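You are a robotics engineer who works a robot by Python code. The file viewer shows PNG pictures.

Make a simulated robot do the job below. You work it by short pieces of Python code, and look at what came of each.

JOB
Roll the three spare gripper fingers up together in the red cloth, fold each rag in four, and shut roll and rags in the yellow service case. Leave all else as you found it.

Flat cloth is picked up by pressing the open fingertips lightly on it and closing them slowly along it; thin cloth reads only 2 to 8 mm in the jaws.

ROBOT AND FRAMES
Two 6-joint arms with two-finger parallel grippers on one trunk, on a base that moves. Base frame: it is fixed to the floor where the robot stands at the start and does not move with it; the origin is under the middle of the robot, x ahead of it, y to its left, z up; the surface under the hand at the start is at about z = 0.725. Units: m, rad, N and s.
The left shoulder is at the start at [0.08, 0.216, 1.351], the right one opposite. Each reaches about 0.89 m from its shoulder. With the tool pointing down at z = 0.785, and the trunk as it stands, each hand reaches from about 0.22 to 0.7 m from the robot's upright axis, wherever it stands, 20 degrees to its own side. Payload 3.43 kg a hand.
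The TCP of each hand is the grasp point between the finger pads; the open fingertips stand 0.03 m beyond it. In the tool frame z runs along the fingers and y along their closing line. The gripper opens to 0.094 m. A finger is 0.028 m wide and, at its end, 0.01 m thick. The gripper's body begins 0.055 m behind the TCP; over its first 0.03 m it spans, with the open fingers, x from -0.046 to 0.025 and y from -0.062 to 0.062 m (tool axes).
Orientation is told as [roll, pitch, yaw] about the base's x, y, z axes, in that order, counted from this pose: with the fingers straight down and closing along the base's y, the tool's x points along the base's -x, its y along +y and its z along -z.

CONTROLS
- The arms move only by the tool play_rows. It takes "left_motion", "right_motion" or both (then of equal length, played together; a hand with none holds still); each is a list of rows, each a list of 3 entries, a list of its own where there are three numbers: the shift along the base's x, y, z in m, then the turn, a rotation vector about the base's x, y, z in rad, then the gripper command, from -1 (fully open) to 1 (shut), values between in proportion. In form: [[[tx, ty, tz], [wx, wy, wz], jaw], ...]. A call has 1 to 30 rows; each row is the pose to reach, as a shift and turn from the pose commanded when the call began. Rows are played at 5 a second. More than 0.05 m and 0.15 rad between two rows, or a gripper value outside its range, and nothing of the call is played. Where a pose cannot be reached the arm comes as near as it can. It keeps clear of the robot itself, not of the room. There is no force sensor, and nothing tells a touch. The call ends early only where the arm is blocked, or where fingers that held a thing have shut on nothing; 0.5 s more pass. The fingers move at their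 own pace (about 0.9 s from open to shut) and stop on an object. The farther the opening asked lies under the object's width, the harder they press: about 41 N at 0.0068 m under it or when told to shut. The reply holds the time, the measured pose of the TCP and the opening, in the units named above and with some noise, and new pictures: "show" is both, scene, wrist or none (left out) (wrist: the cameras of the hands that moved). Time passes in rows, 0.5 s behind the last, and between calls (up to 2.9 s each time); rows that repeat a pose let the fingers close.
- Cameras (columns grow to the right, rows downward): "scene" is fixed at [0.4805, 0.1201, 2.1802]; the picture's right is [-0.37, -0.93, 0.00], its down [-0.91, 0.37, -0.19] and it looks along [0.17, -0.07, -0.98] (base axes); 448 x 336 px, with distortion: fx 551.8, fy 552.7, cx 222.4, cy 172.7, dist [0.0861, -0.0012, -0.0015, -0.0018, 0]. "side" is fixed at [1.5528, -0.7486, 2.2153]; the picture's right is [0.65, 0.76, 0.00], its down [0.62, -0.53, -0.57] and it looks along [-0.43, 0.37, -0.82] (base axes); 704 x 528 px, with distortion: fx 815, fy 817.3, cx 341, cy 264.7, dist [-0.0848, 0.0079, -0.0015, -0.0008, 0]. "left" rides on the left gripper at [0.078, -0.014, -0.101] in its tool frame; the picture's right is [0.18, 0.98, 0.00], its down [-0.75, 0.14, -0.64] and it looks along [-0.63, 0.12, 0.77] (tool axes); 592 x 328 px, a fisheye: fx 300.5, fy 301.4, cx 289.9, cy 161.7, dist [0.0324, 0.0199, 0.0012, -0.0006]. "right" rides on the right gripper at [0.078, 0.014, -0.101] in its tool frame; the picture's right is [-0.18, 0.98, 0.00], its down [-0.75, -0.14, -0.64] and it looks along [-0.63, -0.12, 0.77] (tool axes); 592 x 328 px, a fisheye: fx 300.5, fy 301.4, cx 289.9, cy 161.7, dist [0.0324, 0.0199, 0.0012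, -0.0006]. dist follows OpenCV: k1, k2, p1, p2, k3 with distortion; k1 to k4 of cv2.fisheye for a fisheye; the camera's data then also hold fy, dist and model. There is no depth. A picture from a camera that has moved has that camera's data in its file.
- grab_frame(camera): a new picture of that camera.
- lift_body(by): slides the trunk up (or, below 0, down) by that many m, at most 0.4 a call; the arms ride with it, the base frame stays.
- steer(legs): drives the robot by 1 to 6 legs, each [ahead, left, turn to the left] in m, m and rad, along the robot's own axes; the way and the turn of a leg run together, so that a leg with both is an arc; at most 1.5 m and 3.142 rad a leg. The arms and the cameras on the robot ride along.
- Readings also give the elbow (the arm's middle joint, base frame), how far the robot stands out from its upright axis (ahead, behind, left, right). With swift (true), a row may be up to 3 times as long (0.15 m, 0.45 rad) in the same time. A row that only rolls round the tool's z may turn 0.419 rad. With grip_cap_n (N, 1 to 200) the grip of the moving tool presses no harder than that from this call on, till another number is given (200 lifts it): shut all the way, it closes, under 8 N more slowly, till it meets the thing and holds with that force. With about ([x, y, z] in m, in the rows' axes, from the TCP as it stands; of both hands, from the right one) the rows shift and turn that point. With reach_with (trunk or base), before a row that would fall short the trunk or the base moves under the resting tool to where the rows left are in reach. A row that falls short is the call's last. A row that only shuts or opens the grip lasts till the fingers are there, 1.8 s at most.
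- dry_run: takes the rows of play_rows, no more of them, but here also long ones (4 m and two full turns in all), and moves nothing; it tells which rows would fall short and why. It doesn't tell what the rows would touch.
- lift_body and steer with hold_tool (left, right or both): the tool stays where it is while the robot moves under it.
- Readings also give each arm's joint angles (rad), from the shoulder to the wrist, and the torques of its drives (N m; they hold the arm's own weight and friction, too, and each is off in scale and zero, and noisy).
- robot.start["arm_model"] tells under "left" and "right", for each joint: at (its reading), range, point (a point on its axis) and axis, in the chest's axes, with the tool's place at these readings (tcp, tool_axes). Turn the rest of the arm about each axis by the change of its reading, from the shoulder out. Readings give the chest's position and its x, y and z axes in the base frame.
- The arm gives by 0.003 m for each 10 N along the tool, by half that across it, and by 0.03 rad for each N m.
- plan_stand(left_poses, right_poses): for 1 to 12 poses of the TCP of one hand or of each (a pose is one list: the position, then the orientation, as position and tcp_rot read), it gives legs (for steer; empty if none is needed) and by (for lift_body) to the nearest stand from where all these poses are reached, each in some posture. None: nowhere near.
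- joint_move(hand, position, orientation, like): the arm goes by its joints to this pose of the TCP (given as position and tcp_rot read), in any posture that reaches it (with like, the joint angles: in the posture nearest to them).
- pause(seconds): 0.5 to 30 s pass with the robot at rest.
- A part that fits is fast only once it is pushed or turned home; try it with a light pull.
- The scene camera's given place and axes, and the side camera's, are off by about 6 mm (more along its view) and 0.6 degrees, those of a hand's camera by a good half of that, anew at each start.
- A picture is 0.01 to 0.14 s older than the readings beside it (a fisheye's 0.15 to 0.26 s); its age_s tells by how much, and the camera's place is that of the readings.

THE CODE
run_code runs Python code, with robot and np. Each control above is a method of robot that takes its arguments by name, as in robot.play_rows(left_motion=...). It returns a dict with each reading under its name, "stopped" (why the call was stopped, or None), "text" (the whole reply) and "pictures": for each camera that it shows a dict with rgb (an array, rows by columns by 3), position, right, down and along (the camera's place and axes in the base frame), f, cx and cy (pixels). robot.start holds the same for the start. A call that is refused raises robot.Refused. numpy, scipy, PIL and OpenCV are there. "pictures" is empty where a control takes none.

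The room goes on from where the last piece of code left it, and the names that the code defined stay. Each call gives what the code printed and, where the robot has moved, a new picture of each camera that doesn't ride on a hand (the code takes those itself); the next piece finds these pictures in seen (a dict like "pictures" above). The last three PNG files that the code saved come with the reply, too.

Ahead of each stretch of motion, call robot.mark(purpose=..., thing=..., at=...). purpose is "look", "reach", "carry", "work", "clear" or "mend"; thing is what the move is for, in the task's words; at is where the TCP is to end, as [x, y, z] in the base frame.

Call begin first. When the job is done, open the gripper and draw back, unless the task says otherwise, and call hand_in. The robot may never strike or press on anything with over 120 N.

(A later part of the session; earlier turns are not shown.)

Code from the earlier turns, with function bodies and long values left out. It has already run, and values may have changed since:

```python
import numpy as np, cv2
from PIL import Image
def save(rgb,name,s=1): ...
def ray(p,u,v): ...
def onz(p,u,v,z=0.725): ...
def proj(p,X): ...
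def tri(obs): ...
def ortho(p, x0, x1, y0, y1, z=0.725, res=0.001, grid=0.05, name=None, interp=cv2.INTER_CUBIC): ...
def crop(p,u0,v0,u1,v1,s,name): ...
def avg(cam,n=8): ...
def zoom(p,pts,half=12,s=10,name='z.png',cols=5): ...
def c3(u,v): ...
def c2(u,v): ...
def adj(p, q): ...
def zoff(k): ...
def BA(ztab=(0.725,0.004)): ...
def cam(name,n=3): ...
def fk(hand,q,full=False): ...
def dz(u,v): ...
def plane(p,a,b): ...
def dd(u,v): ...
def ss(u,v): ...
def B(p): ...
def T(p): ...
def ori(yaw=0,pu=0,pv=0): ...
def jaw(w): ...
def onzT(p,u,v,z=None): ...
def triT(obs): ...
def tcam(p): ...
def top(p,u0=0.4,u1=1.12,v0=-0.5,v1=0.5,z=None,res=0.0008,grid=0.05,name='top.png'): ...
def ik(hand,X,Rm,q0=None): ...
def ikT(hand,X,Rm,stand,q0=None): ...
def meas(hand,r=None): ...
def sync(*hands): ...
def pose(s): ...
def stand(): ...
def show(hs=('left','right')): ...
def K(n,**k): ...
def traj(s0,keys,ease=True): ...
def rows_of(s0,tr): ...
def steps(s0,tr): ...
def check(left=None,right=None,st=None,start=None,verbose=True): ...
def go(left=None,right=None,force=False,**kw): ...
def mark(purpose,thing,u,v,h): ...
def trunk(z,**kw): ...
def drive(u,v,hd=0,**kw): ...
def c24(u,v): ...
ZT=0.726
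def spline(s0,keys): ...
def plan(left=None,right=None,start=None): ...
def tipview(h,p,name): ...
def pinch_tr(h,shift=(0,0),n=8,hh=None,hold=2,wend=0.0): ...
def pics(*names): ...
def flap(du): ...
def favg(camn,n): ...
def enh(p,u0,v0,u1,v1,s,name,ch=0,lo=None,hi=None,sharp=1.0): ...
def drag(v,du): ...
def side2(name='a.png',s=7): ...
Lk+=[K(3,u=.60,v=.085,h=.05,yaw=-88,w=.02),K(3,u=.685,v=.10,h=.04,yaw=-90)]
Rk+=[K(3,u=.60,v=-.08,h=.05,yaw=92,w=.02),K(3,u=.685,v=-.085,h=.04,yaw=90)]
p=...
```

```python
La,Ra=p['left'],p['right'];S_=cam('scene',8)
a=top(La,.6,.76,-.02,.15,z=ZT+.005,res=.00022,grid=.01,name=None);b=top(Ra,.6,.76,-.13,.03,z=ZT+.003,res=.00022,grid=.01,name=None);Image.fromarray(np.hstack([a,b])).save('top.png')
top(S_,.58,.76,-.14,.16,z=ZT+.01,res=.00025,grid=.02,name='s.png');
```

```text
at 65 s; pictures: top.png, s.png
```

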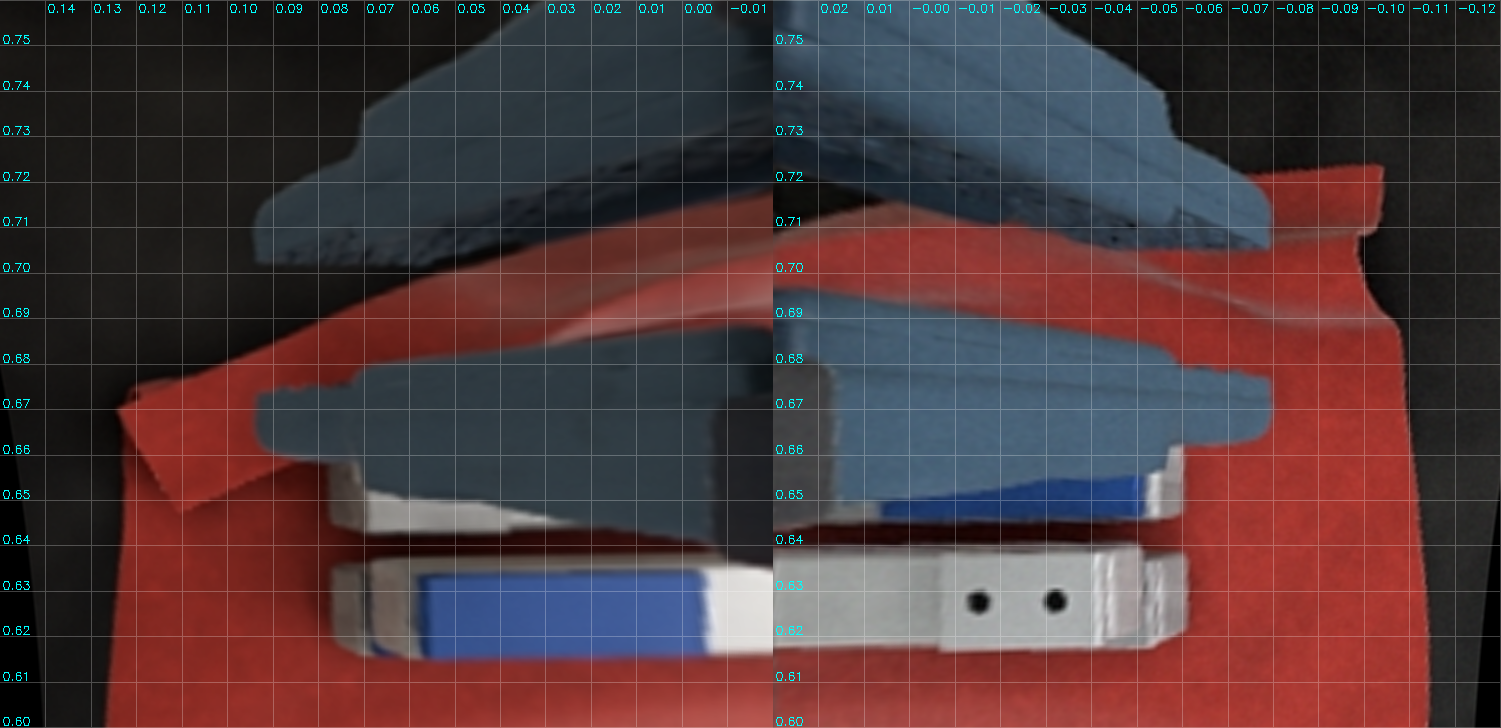

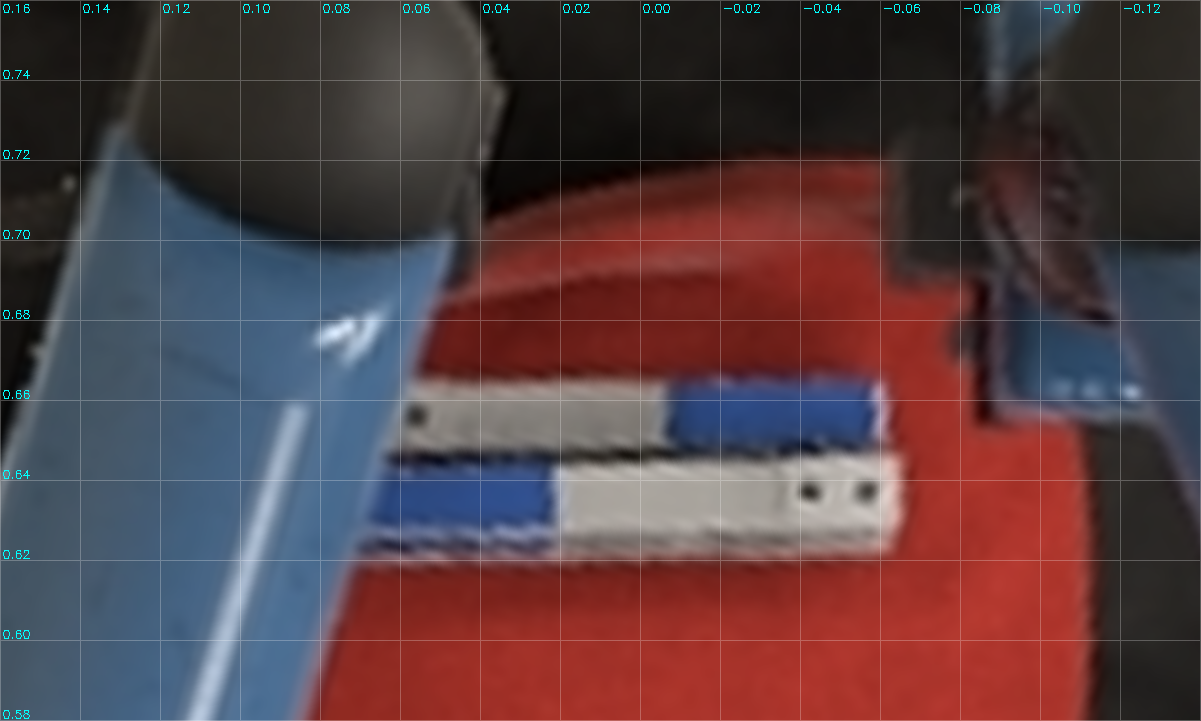

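```python
X,Rm=pose(meas('left'))
for uv in [(300,457),(1120,548),(222,607),(1175,685)]:
    o,d=ray(La,*c24(*uv));o=(T(o)-X)@Rm;d=T(d)@Rm
    print(uv,[(o+d*(z-o[2])/d[2]).round(3) for z in(-.055,-.068)])
Lk=[K(3,u=.672,v=.1025,h=.014,yaw=-68,w=.017),K(2,h=.0016),K(5,u=.695,h=.0012,yaw=-79),K(5,u=.7185,v=.103,h=-.0003,yaw=-90)]
Rk=[K(5,u=.716,v=-.075,h=.02,yaw=88,w=.017)]
if check(Lk,Rk):
    mark('reach','red cloth',.7185,.103,0)
    go(Lk,Rk);La,Ra=side2('a1.png')
    a=top(La,.66,.78,.02,.15,z=ZT+.002,res=.0002,grid=.01,name=None);b=top(Ra,.66,.78,-.13,.0,z=ZT+.002,res=.0002,grid=.01,name=None);Image.fromarray(np.hstack([a,b])).save('top.png')
```

```text
(300, 457) [array([ 0.018, -0.049, -0.055]), array([ 0.033, -0.041, -0.068])]
(1120, 548) [array([ 0.018,  0.053, -0.055]), array([ 0.033,  0.035, -0.068])]
(222, 607) [array([-0.021, -0.072, -0.055]), array([ 0.004, -0.058, -0.068])]
(1175, 685) [array([-0.022,  0.098, -0.055]), array([ 0.003,  0.069, -0.068])]
left rows 18 step 0.009 0.143 unreach [] 0.0 elbowq 1.29..1.55 wristq -1.52 roll -1.29..-0.87 elbow zmin 1.05 vmax 0.20
right rows 18 step 0.008 0.007 unreach [] 0.0 elbowq 1.33..1.50 wristq -1.53 roll -1.17..-1.14 elbow zmin 1.05 vmax -0.19
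left meas [0.7182, 0.103, 0.001, -89.8, -0.3, 0.1, 0.0175] err mm [-0.3  0.   1.3] tq [0.41, 9.52, -0.13, 5.99, -0.2, 0.25, -0.02]
right meas [0.7164, -0.0755, 0.0209, 88.3, 0.0, 0.2, 0.017] err mm [ 0.4 -0.5  0.9] tq [0.02, 9.49, 0.8, 6.44, -0.2, -0.02, -0.1]
t 68.7 stand [ 0.275 -0.009 -0.027  1.41 ] stopped None
at 69 s; pictures: scene, side, a1.png, top.png
```

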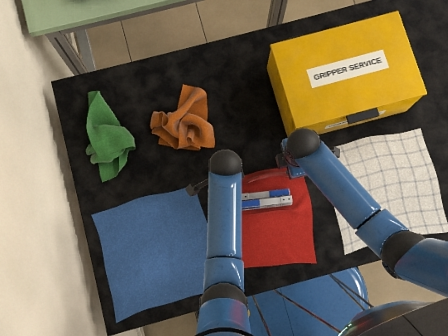

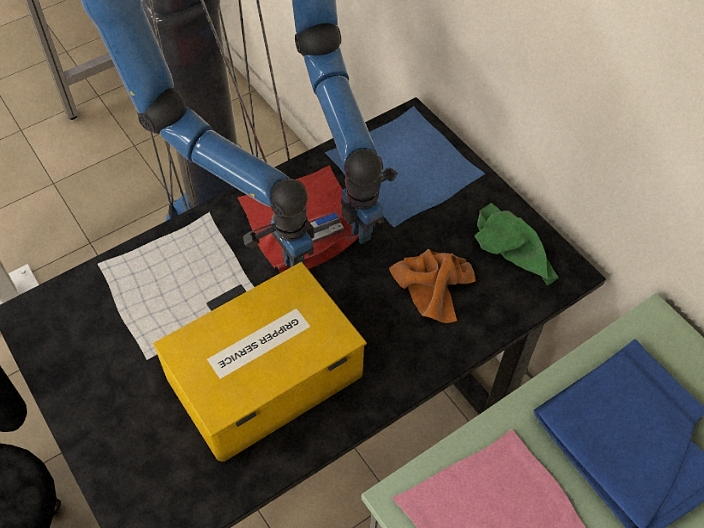

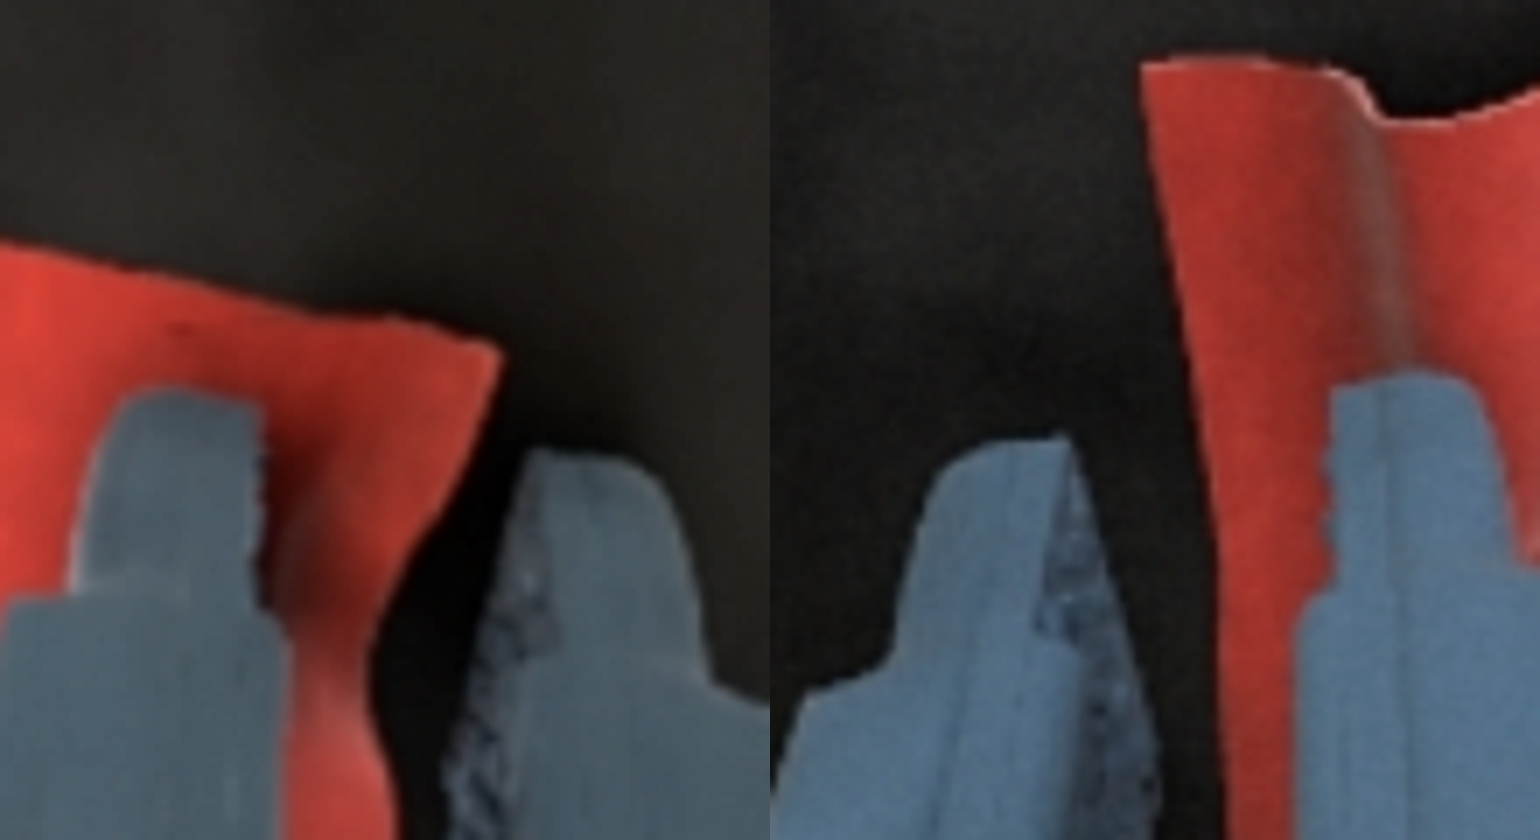

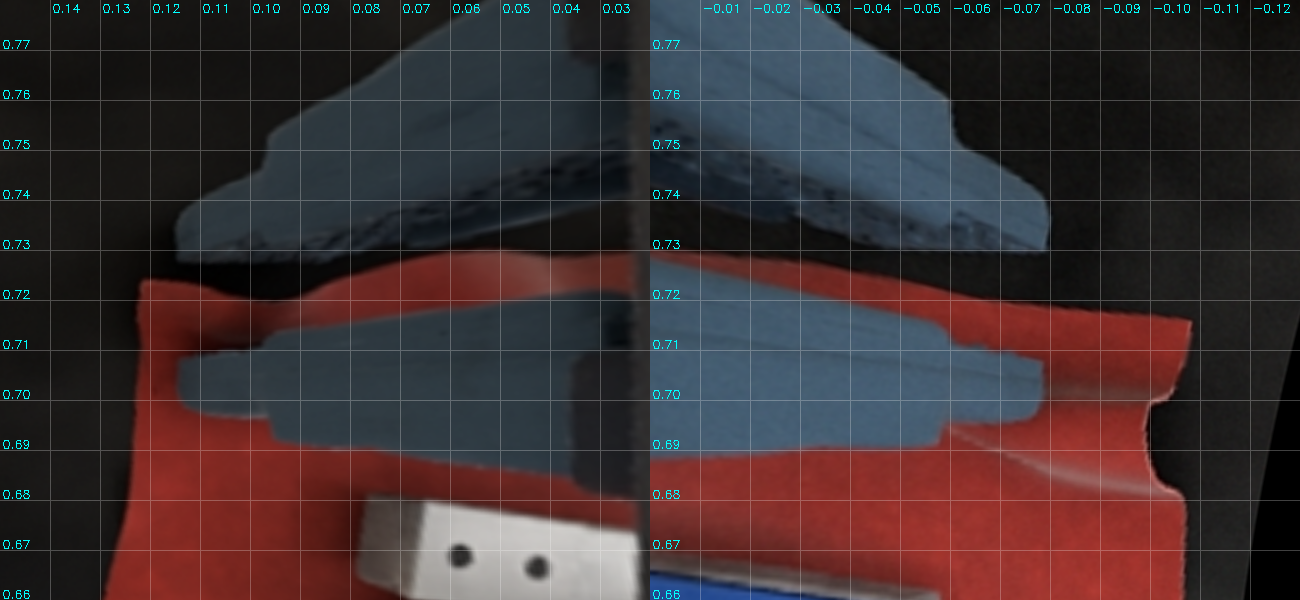

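```python
Lf=favg('left',12);Df=favg('side',12);Sf=favg('scene',8)
enh(Lf,170,40,350,190,8,'l.png',lo=25,hi=150,sharp=1.5);crop(Df,240,170,400,290,7,'d.png');top(Sf,.44,.78,-.16,.18,z=ZT+.01,res=.0004,grid=.02,name='s.png');
```

```text
at 69 s; pictures: l.png, d.png, s.png
```

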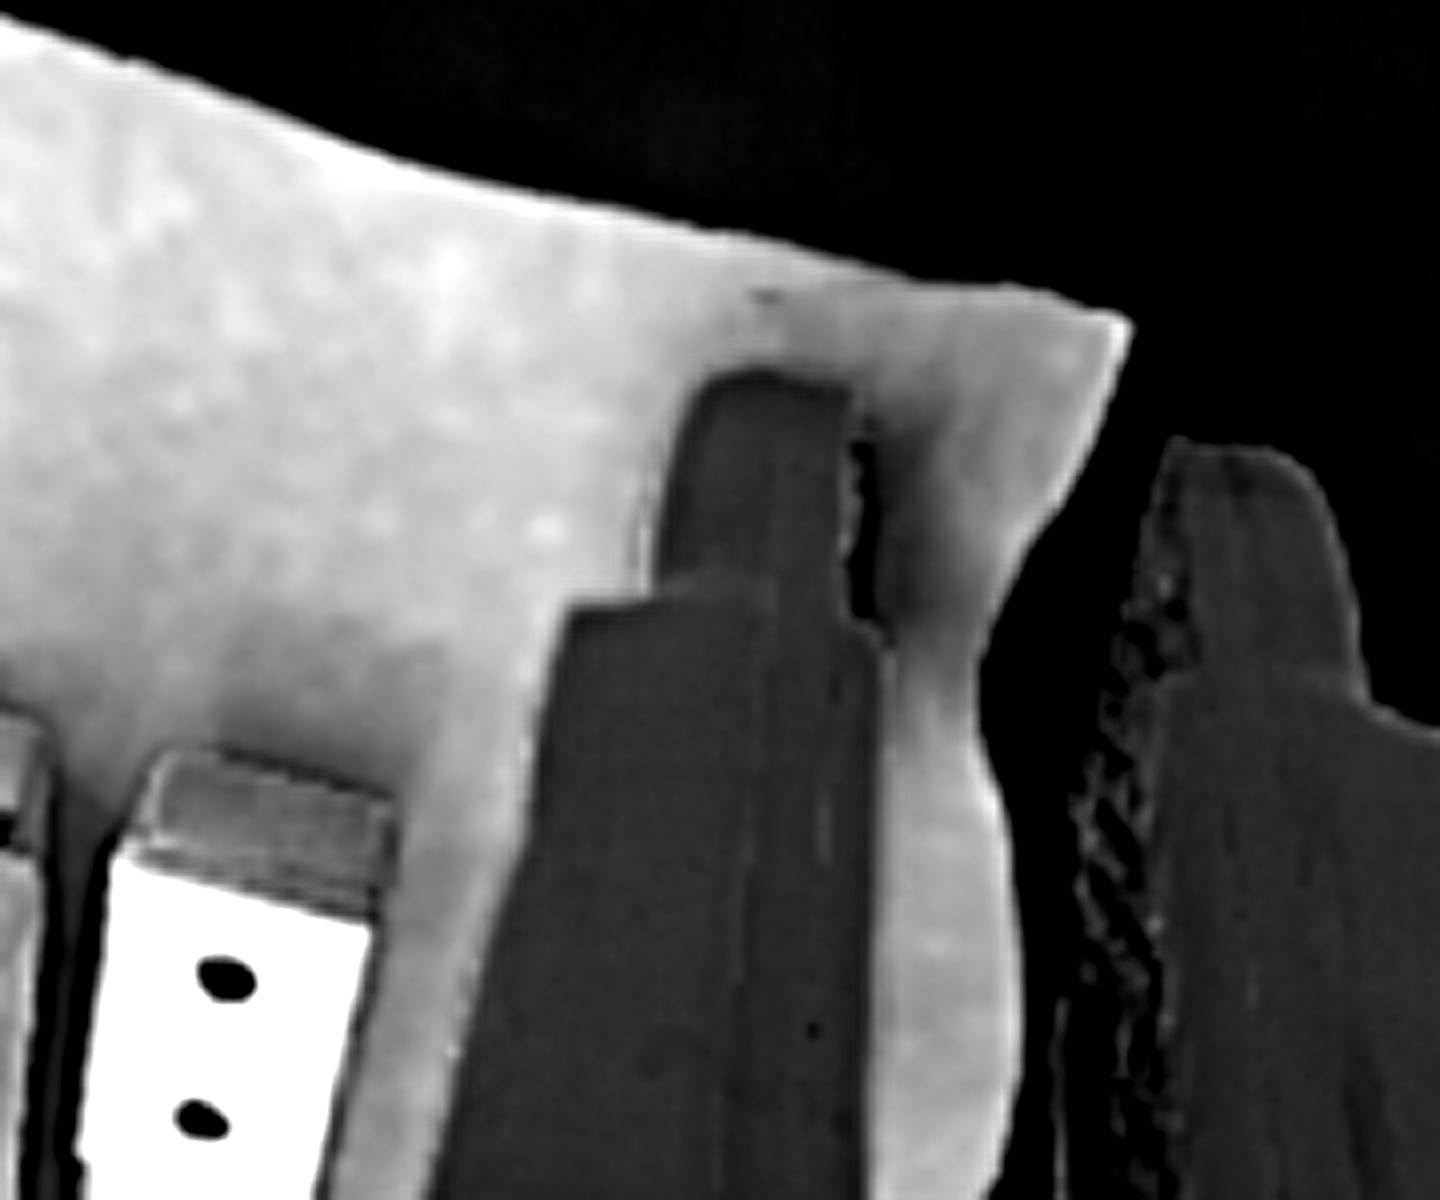

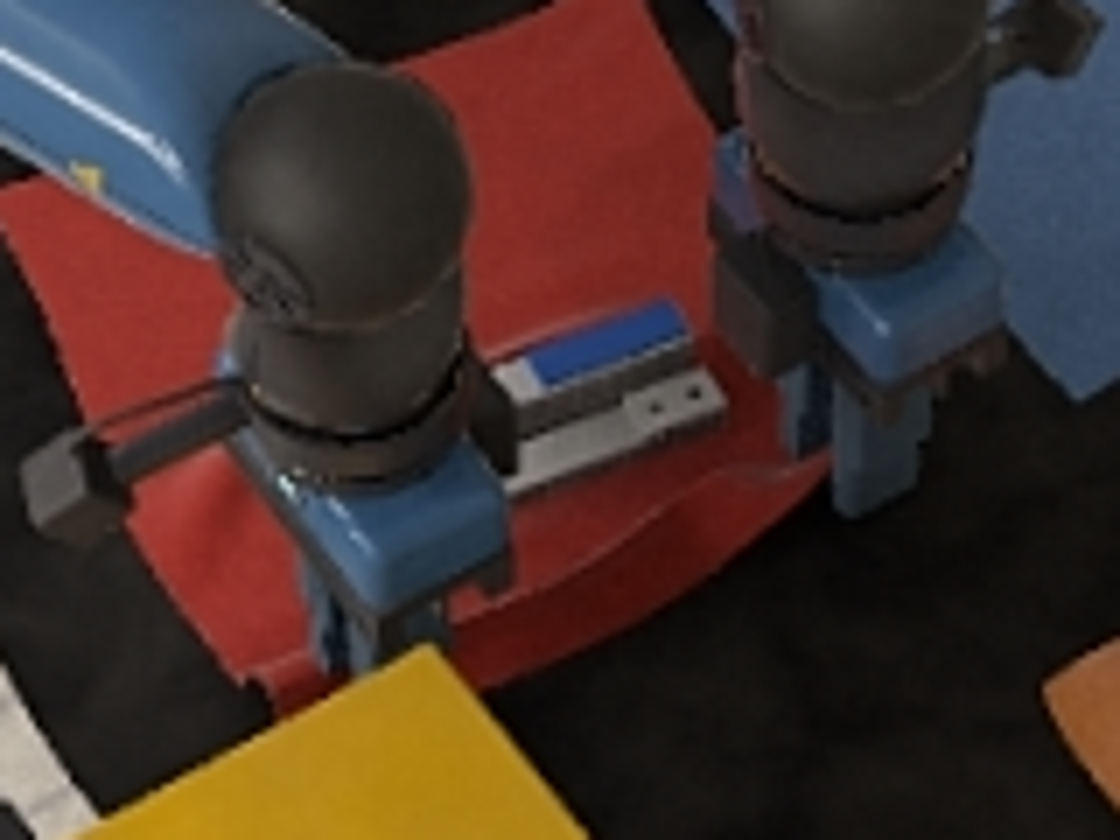

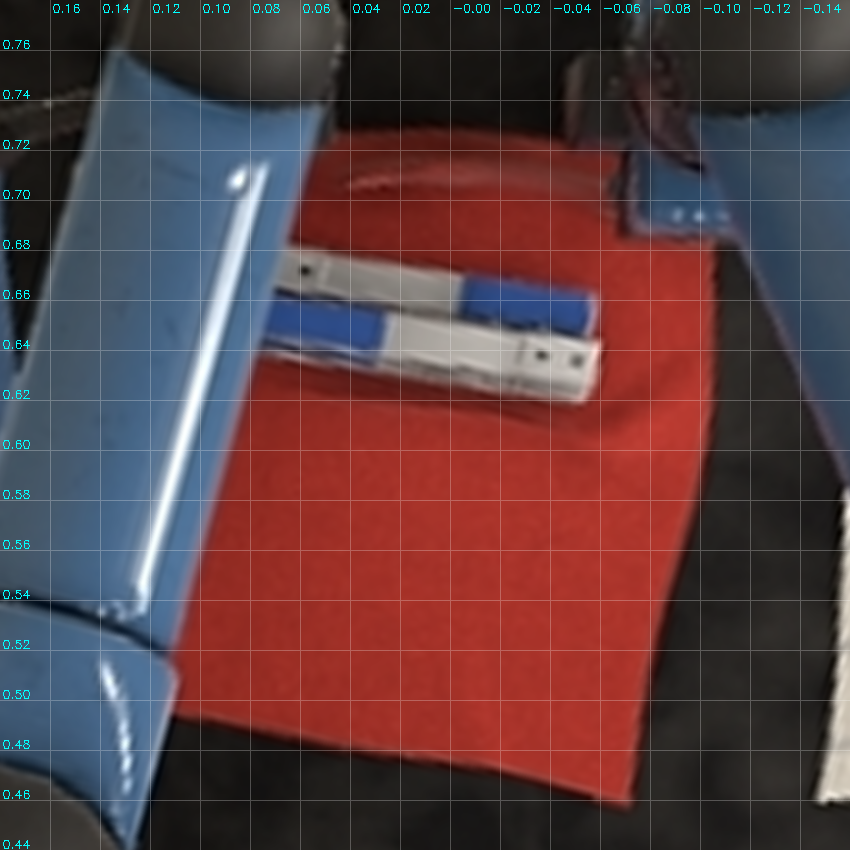

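```python
Lk=[K(2,h=.002),K(5,du=.013,dv=-.002,h=.0015,yaw=-94),K(4,du=.011,dv=-.001,h=.0002,yaw=-97)]
Rk=[K(5,u=.7135,v=-.078,h=.012,yaw=83),K(4,u=.7145,h=-.0012)]
if check(Lk,Rk):
    go(Lk,Rk);La,Ra=side2('a1.png')
    a=top(La,.66,.78,.02,.15,z=ZT+.002,res=.0002,grid=.01,name=None);b=top(Ra,.66,.78,-.13,.0,z=ZT+.002,res=.0002,grid=.01,name=None);Image.fromarray(np.hstack([a,b])).save('top.png')
    crop(cam('side',6),240,170,400,290,7,'d.png')
```

```text
left rows 11 step 0.003 0.018 unreach [] 0.0 elbowq 1.21..1.31 wristq -1.40 roll -1.43..-1.29 elbow zmin 1.05 vmax 0.19
right rows 11 step 0.004 0.023 unreach [] 0.0 elbowq 1.25..1.33 wristq -1.45 roll -1.13..-1.06 elbow zmin 1.05 vmax -0.19
left meas [0.7417, 0.0997, 0.0012, -97.0, -0.2, 0.0, 0.0175] err mm [-0.8 -0.3  1. ] tq [-0.44, 10.41, -0.11, 6.87, -0.09, 0.06, 0.06]
right meas [0.715, -0.0781, 0.0006, 83.1, 0.0, 0.2, 0.017] err mm [ 0.5 -0.1  1.8] tq [0.17, 8.54, 0.78, 6.07, -0.18, -0.05, -0.09]
t 71.5 stand [ 0.275 -0.009 -0.027  1.41 ] stopped None
at 71 s; pictures: scene, side, a1.png, top.png, d.png
```

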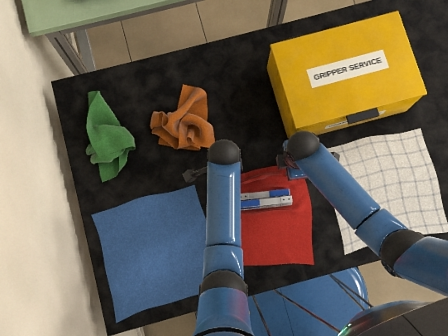

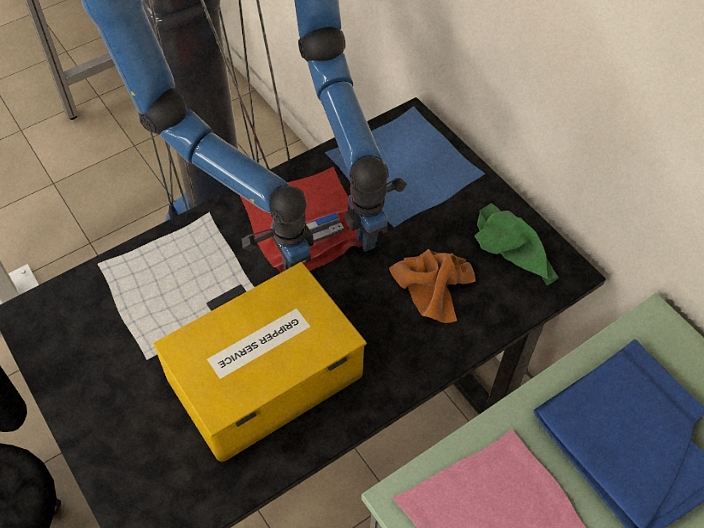

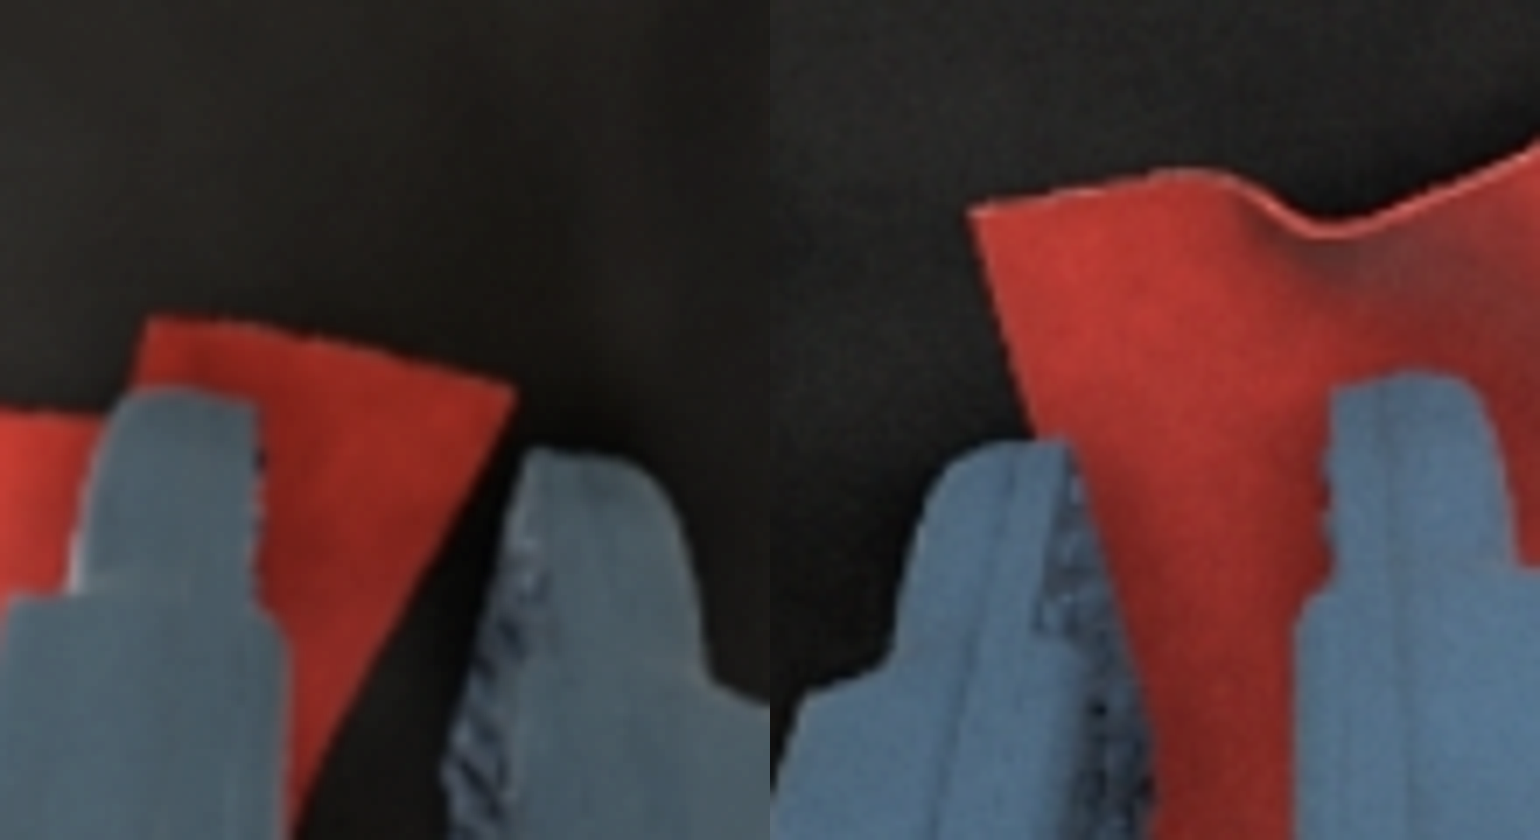

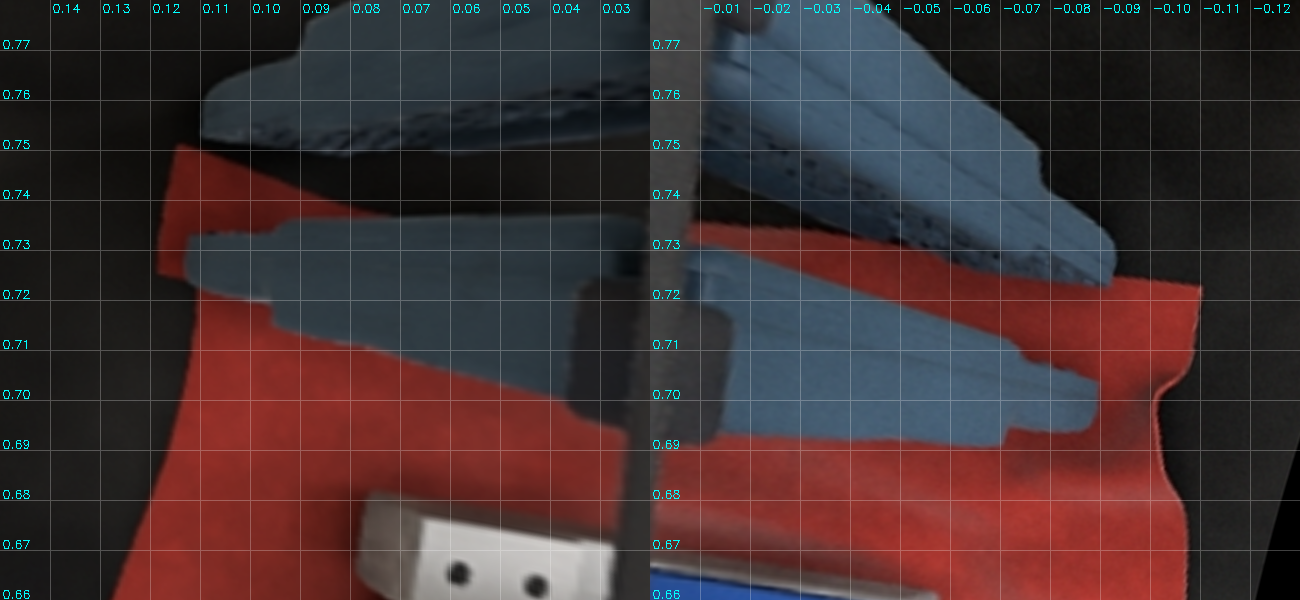

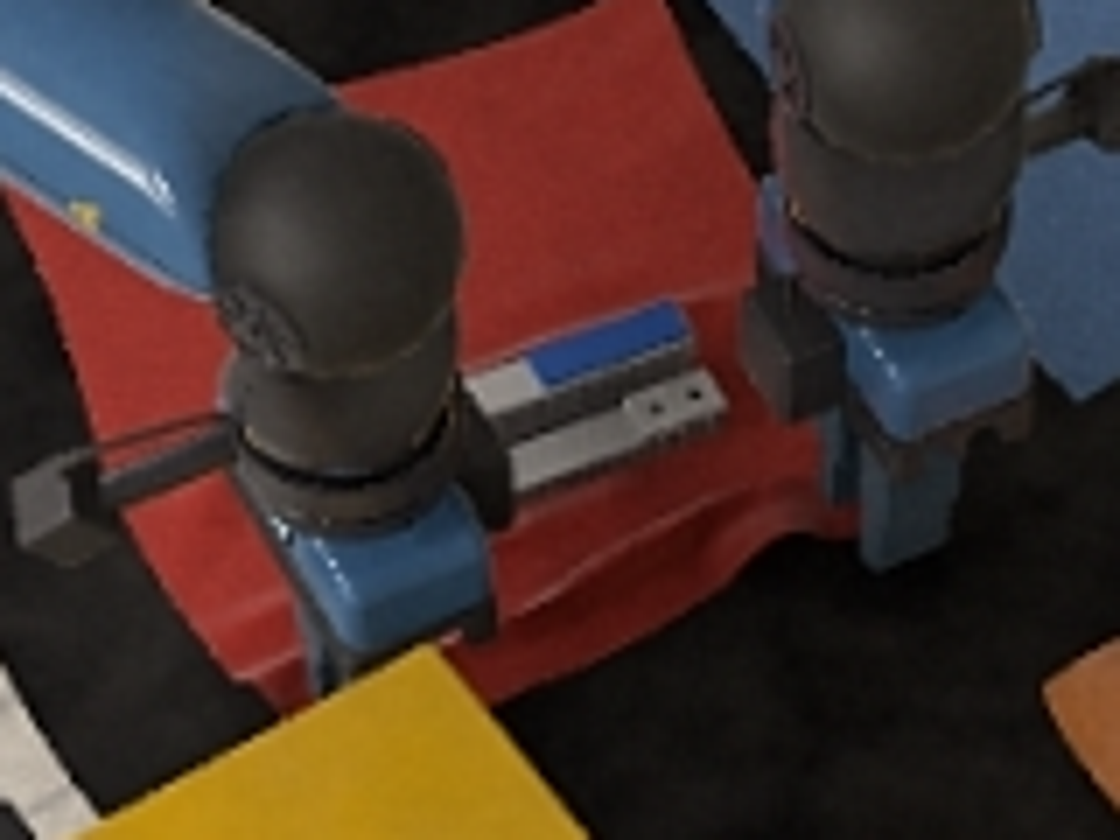

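```python
mark('work','red cloth',.735,.10,0)
go(pinch_tr('left',(-.0075,.001),n=5,hh=-.0012,hold=3),pinch_tr('right',(-.0075,.001),n=5,hh=-.0012,hold=3))
La,Ra=side2('a1.png');crop(cam('side',6),240,170,400,290,7,'d.png')
```

```text
left meas [0.7344, 0.1007, 0.0009, -97.1, -0.2, 0.1, 0.0] err mm [-0.6 -0.3  2.1] tq [-0.05, 8.49, 0.02, 5.77, -0.07, -0.18, -0.01]
right meas [0.7082, -0.0767, 0.0006, 83.1, 0.3, 0.3, 0.0] err mm [1.2 0.3 1.8] tq [-0.02, 7.41, 0.75, 5.3, -0.11, -0.19, -0.1]
t 73.1 stand [ 0.275 -0.009 -0.027  1.41 ] stopped None
at 73 s; pictures: scene, side, a1.png, d.png
```

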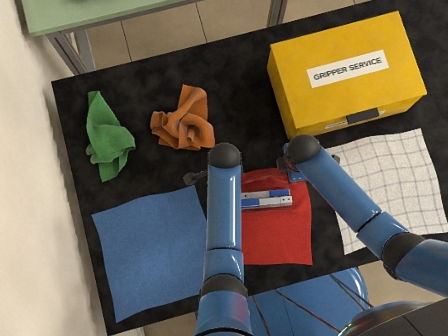

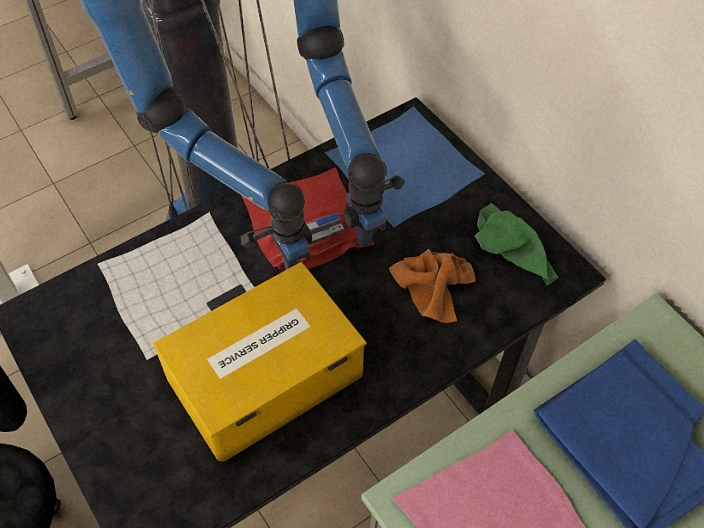

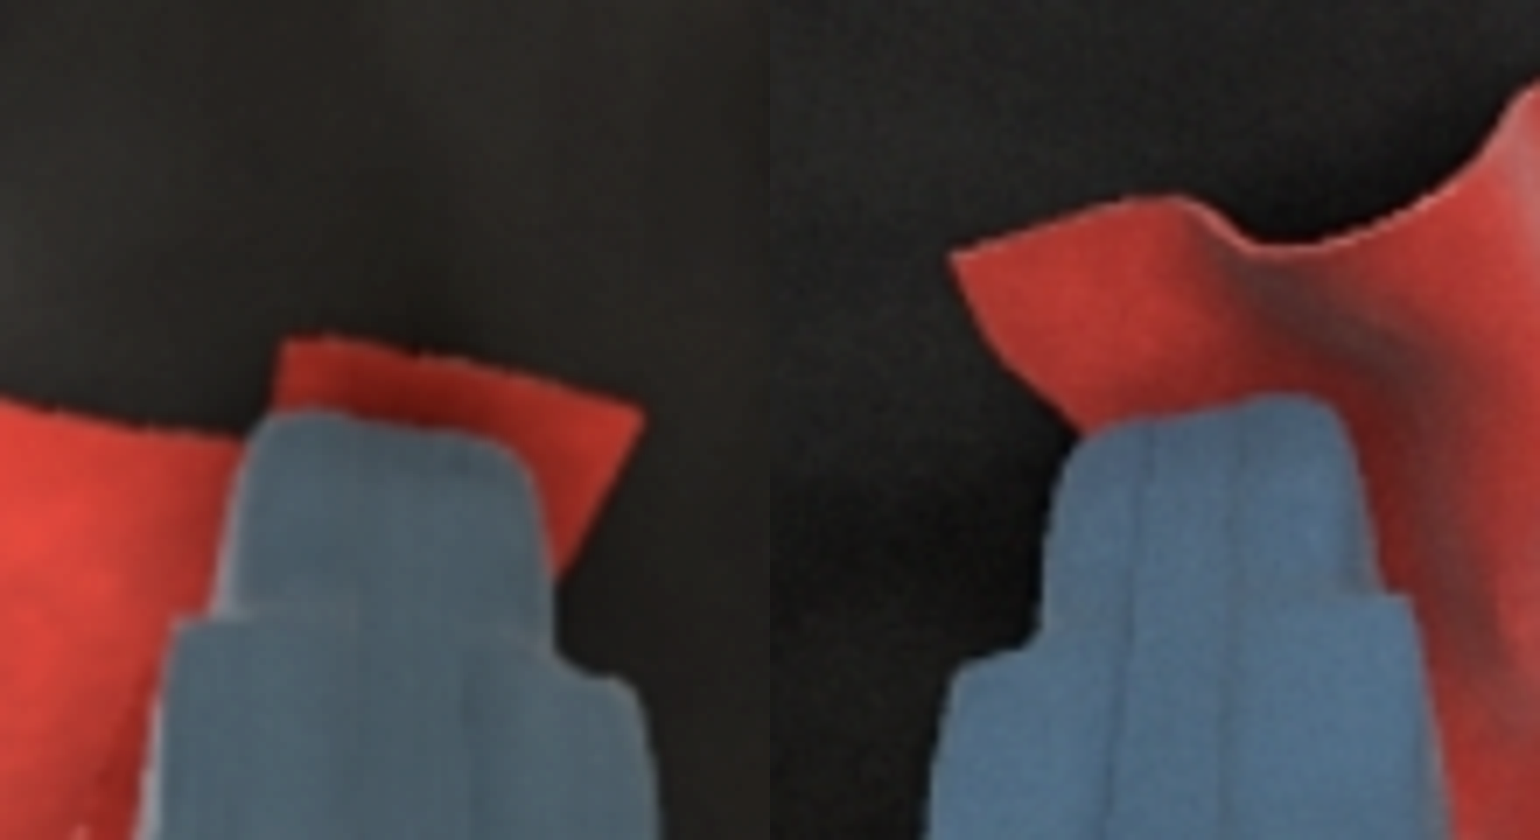

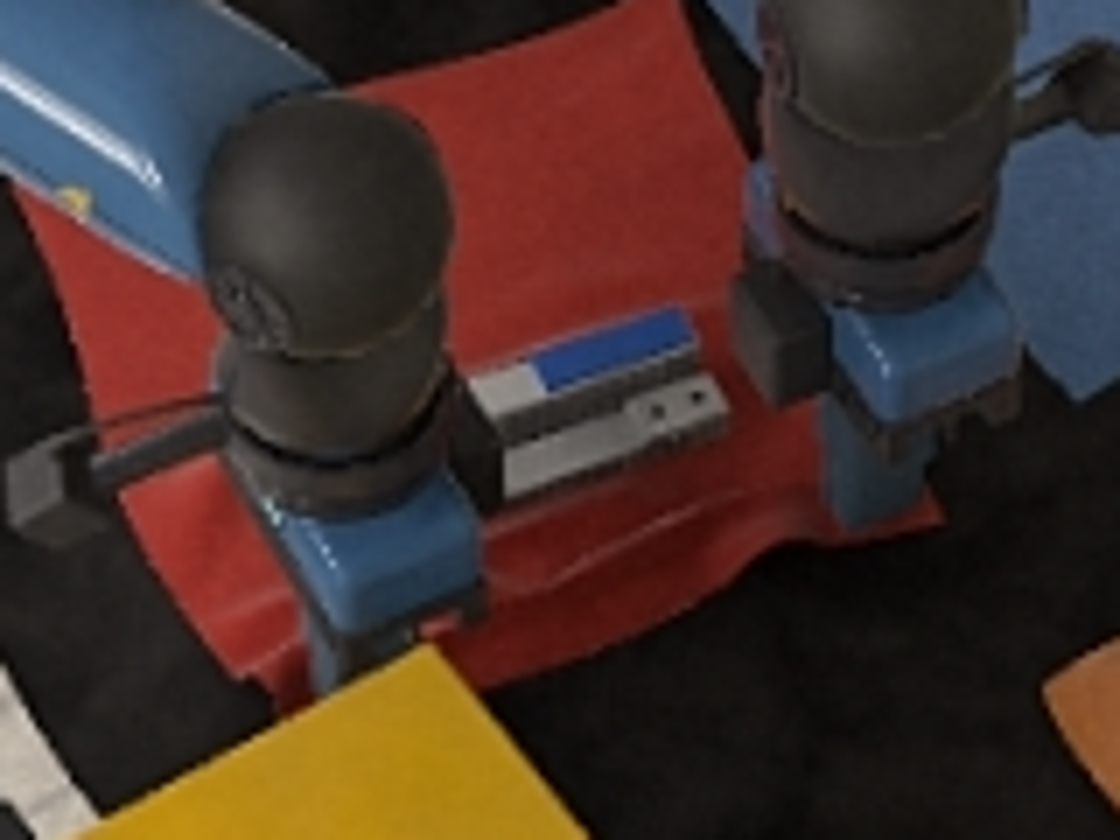

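```python
Lk=[K(2,h=.0016),K(4,du=.010,dv=.002,h=.0012),K(3,du=.008,dv=.002,h=.0002),K(2,h=.018,w=.015),K(5,u=.75,v=.103,h=.025,yaw=-53,w=.03)]
Rk=[K(7),K(3,h=.018,w=.015),K(6,u=.708,v=-.092,h=.025,yaw=37,w=.03)]
if check(Lk,Rk):
    mark('mend','red cloth',.75,.103,.025)
    go(Lk,Rk);p=pics('left','right');La,Ra=p['left'],p['right']
    a=top(La,.66,.80,.03,.17,z=ZT+.002,res=.0002,grid=.01,name=None);b=top(Ra,.64,.78,-.15,-.01,z=ZT+.002,res=.0002,grid=.01,name=None);n=min(len(a),len(b));Image.fromarray(np.hstack([a[:n],b[:n]])).save('top.png')
```

```text
left rows 24 step 0.008 0.143 unreach [] 0.0 elbowq 1.17..1.29 wristq -1.46 roll -1.44..-0.67 elbow zmin 1.06 vmax 0.18
right rows 24 step 0.006 0.124 unreach [] 0.0 elbowq 1.28..1.40 wristq -1.48 roll -1.05..-0.29 elbow zmin 1.05 vmax -0.20
left meas [0.7495, 0.1026, 0.0253, -53.1, -0.1, -0.1, 0.029] err mm [-0.5 -0.4  0.3] tq [-0.01, 10.66, 0.17, 6.86, -0.05, -0.07, -0.03]
right meas [0.7084, -0.0924, 0.0258, 37.1, 0.2, 0.0, 0.03] err mm [ 0.4 -0.4  0.8] tq [-0.11, 8.35, 0.78, 6.62, -0.18, -0.06, -0.13]
t 78.4 stand [ 0.276 -0.009 -0.027  1.41 ] stopped None
at 78 s; pictures: scene, side, left.png, right.png, top.png
```

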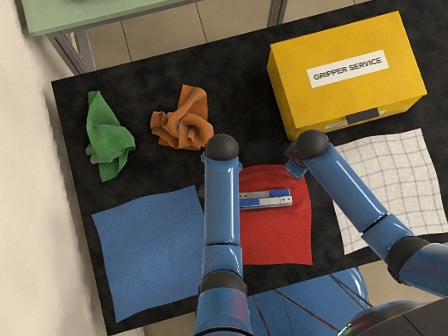

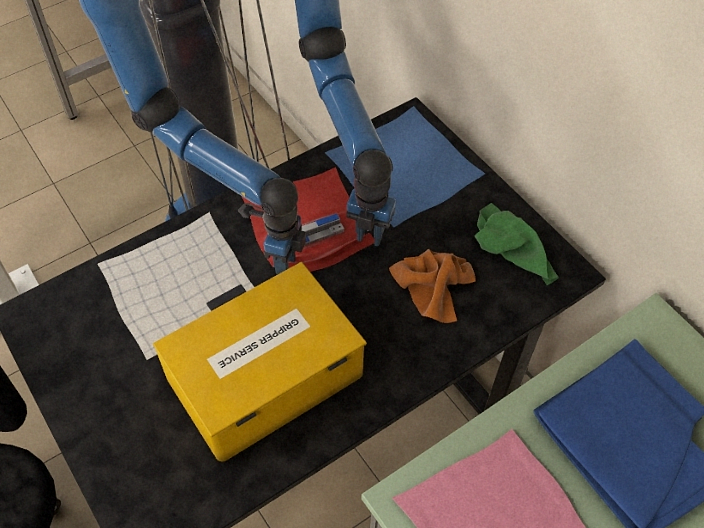

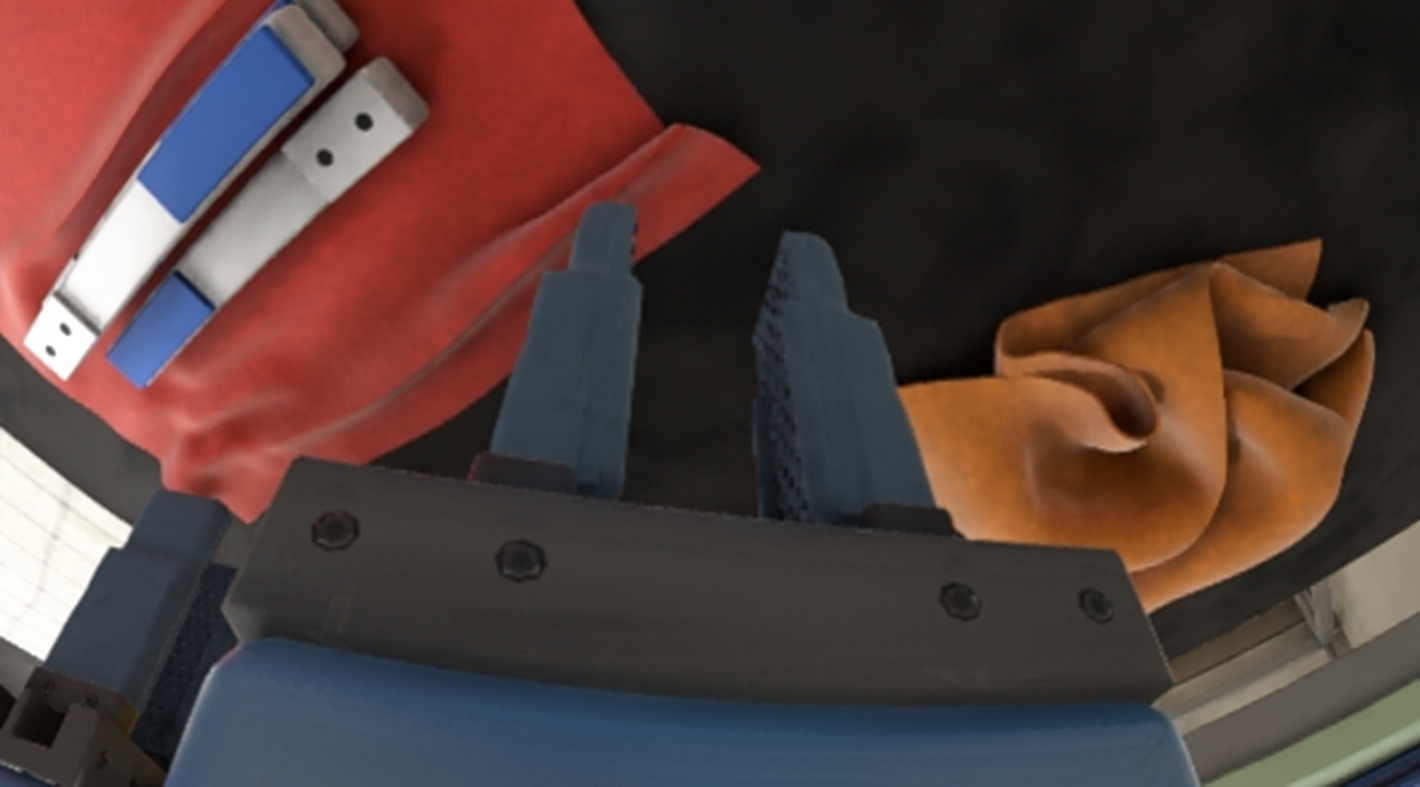

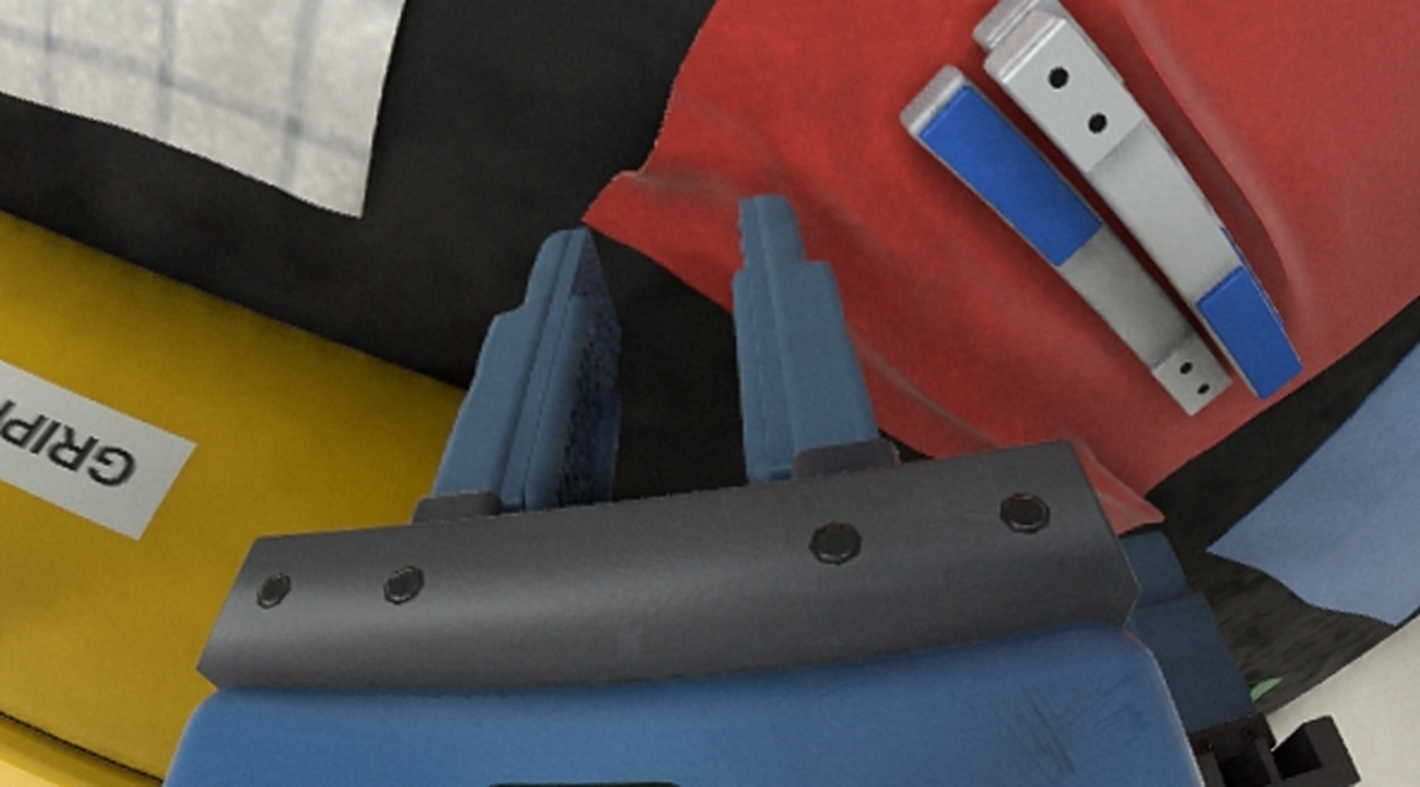

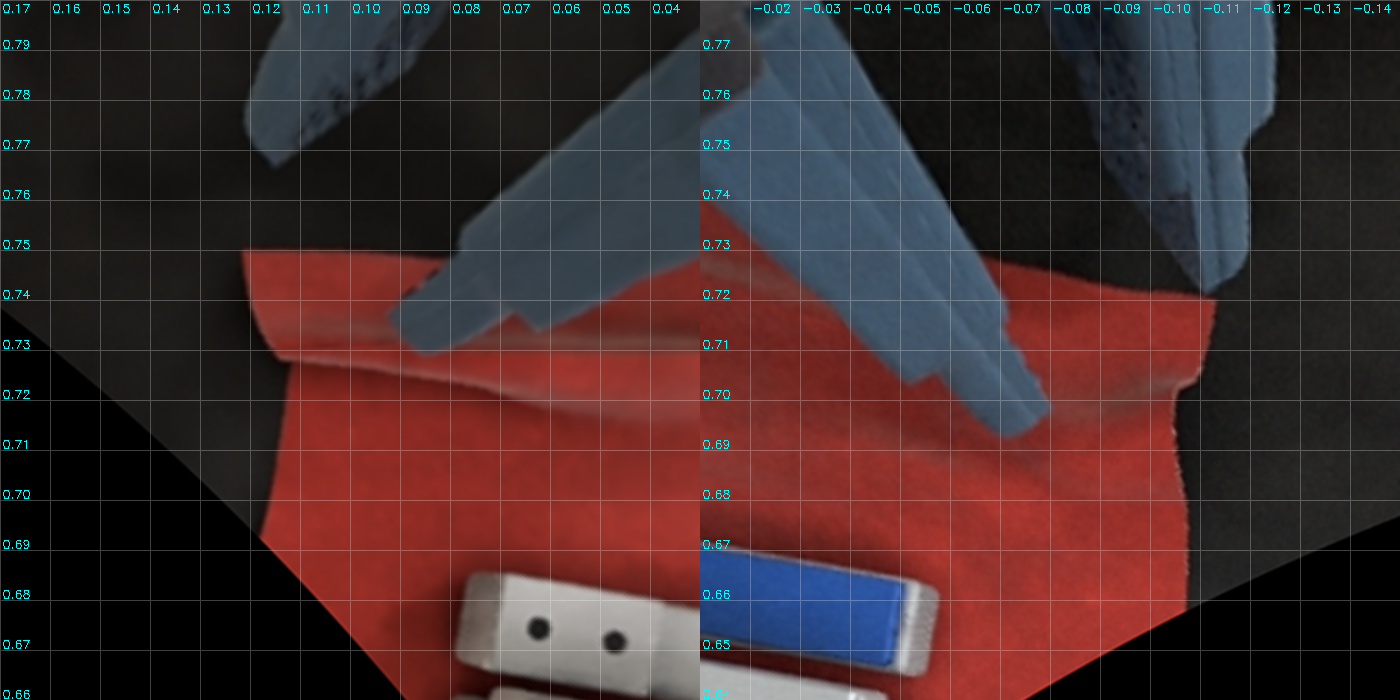

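```python
Lk=[K(3,u=.737,v=.1022,h=.008,yaw=-35),K(2,h=-.0018)]
Rk=[K(3,u=.7067,v=-.0946,h=.008),K(2,h=-.0015)]
mark('reach','red cloth',.737,.102,0)
go(Lk,Rk);side2('a0.png')
mark('work','red cloth',.729,.091,0)
go(pinch_tr('left',(-.0135*.574,-.0135*.819)),pinch_tr('right',(-.0135*.602,.0135*.799)))
p=pics('left','right')
```

```text
left meas [0.7363, 0.102, 0.0003, -35.1, -0.2, -0.0, 0.029] err mm [-0.7 -0.2  2.1] tq [0.01, 9.84, 0.07, 5.42, 0.07, 0.16, -0.06]
right meas [0.7078, -0.0947, 0.0005, 37.1, 0.3, 0.1, 0.03] err mm [ 1.1 -0.1  2. ] tq [-0.06, 7.73, 0.87, 6.21, -0.18, -0.07, -0.09]
t 79.8 stand [ 0.275 -0.009 -0.021  1.41 ] stopped None
left meas [0.729, 0.091, 0.0004, -35.1, -0.0, -0.3, 0.0025] err mm [-0.3 -0.1  2.2] tq [-0.21, 8.87, 0.18, 5.71, -0.01, -0.15, 0.0]
right meas [0.6996, -0.0843, 0.0005, 36.9, 0.1, 0.1, 0.0018] err mm [ 1.  -0.5  2. ] tq [-0.05, 7.14, 0.82, 5.38, -0.07, -0.06, -0.11]
t 82.3 stand [ 0.275 -0.009 -0.027  1.41 ] stopped None
at 82 s; pictures: scene, side, a0.png, left.png, right.png
```

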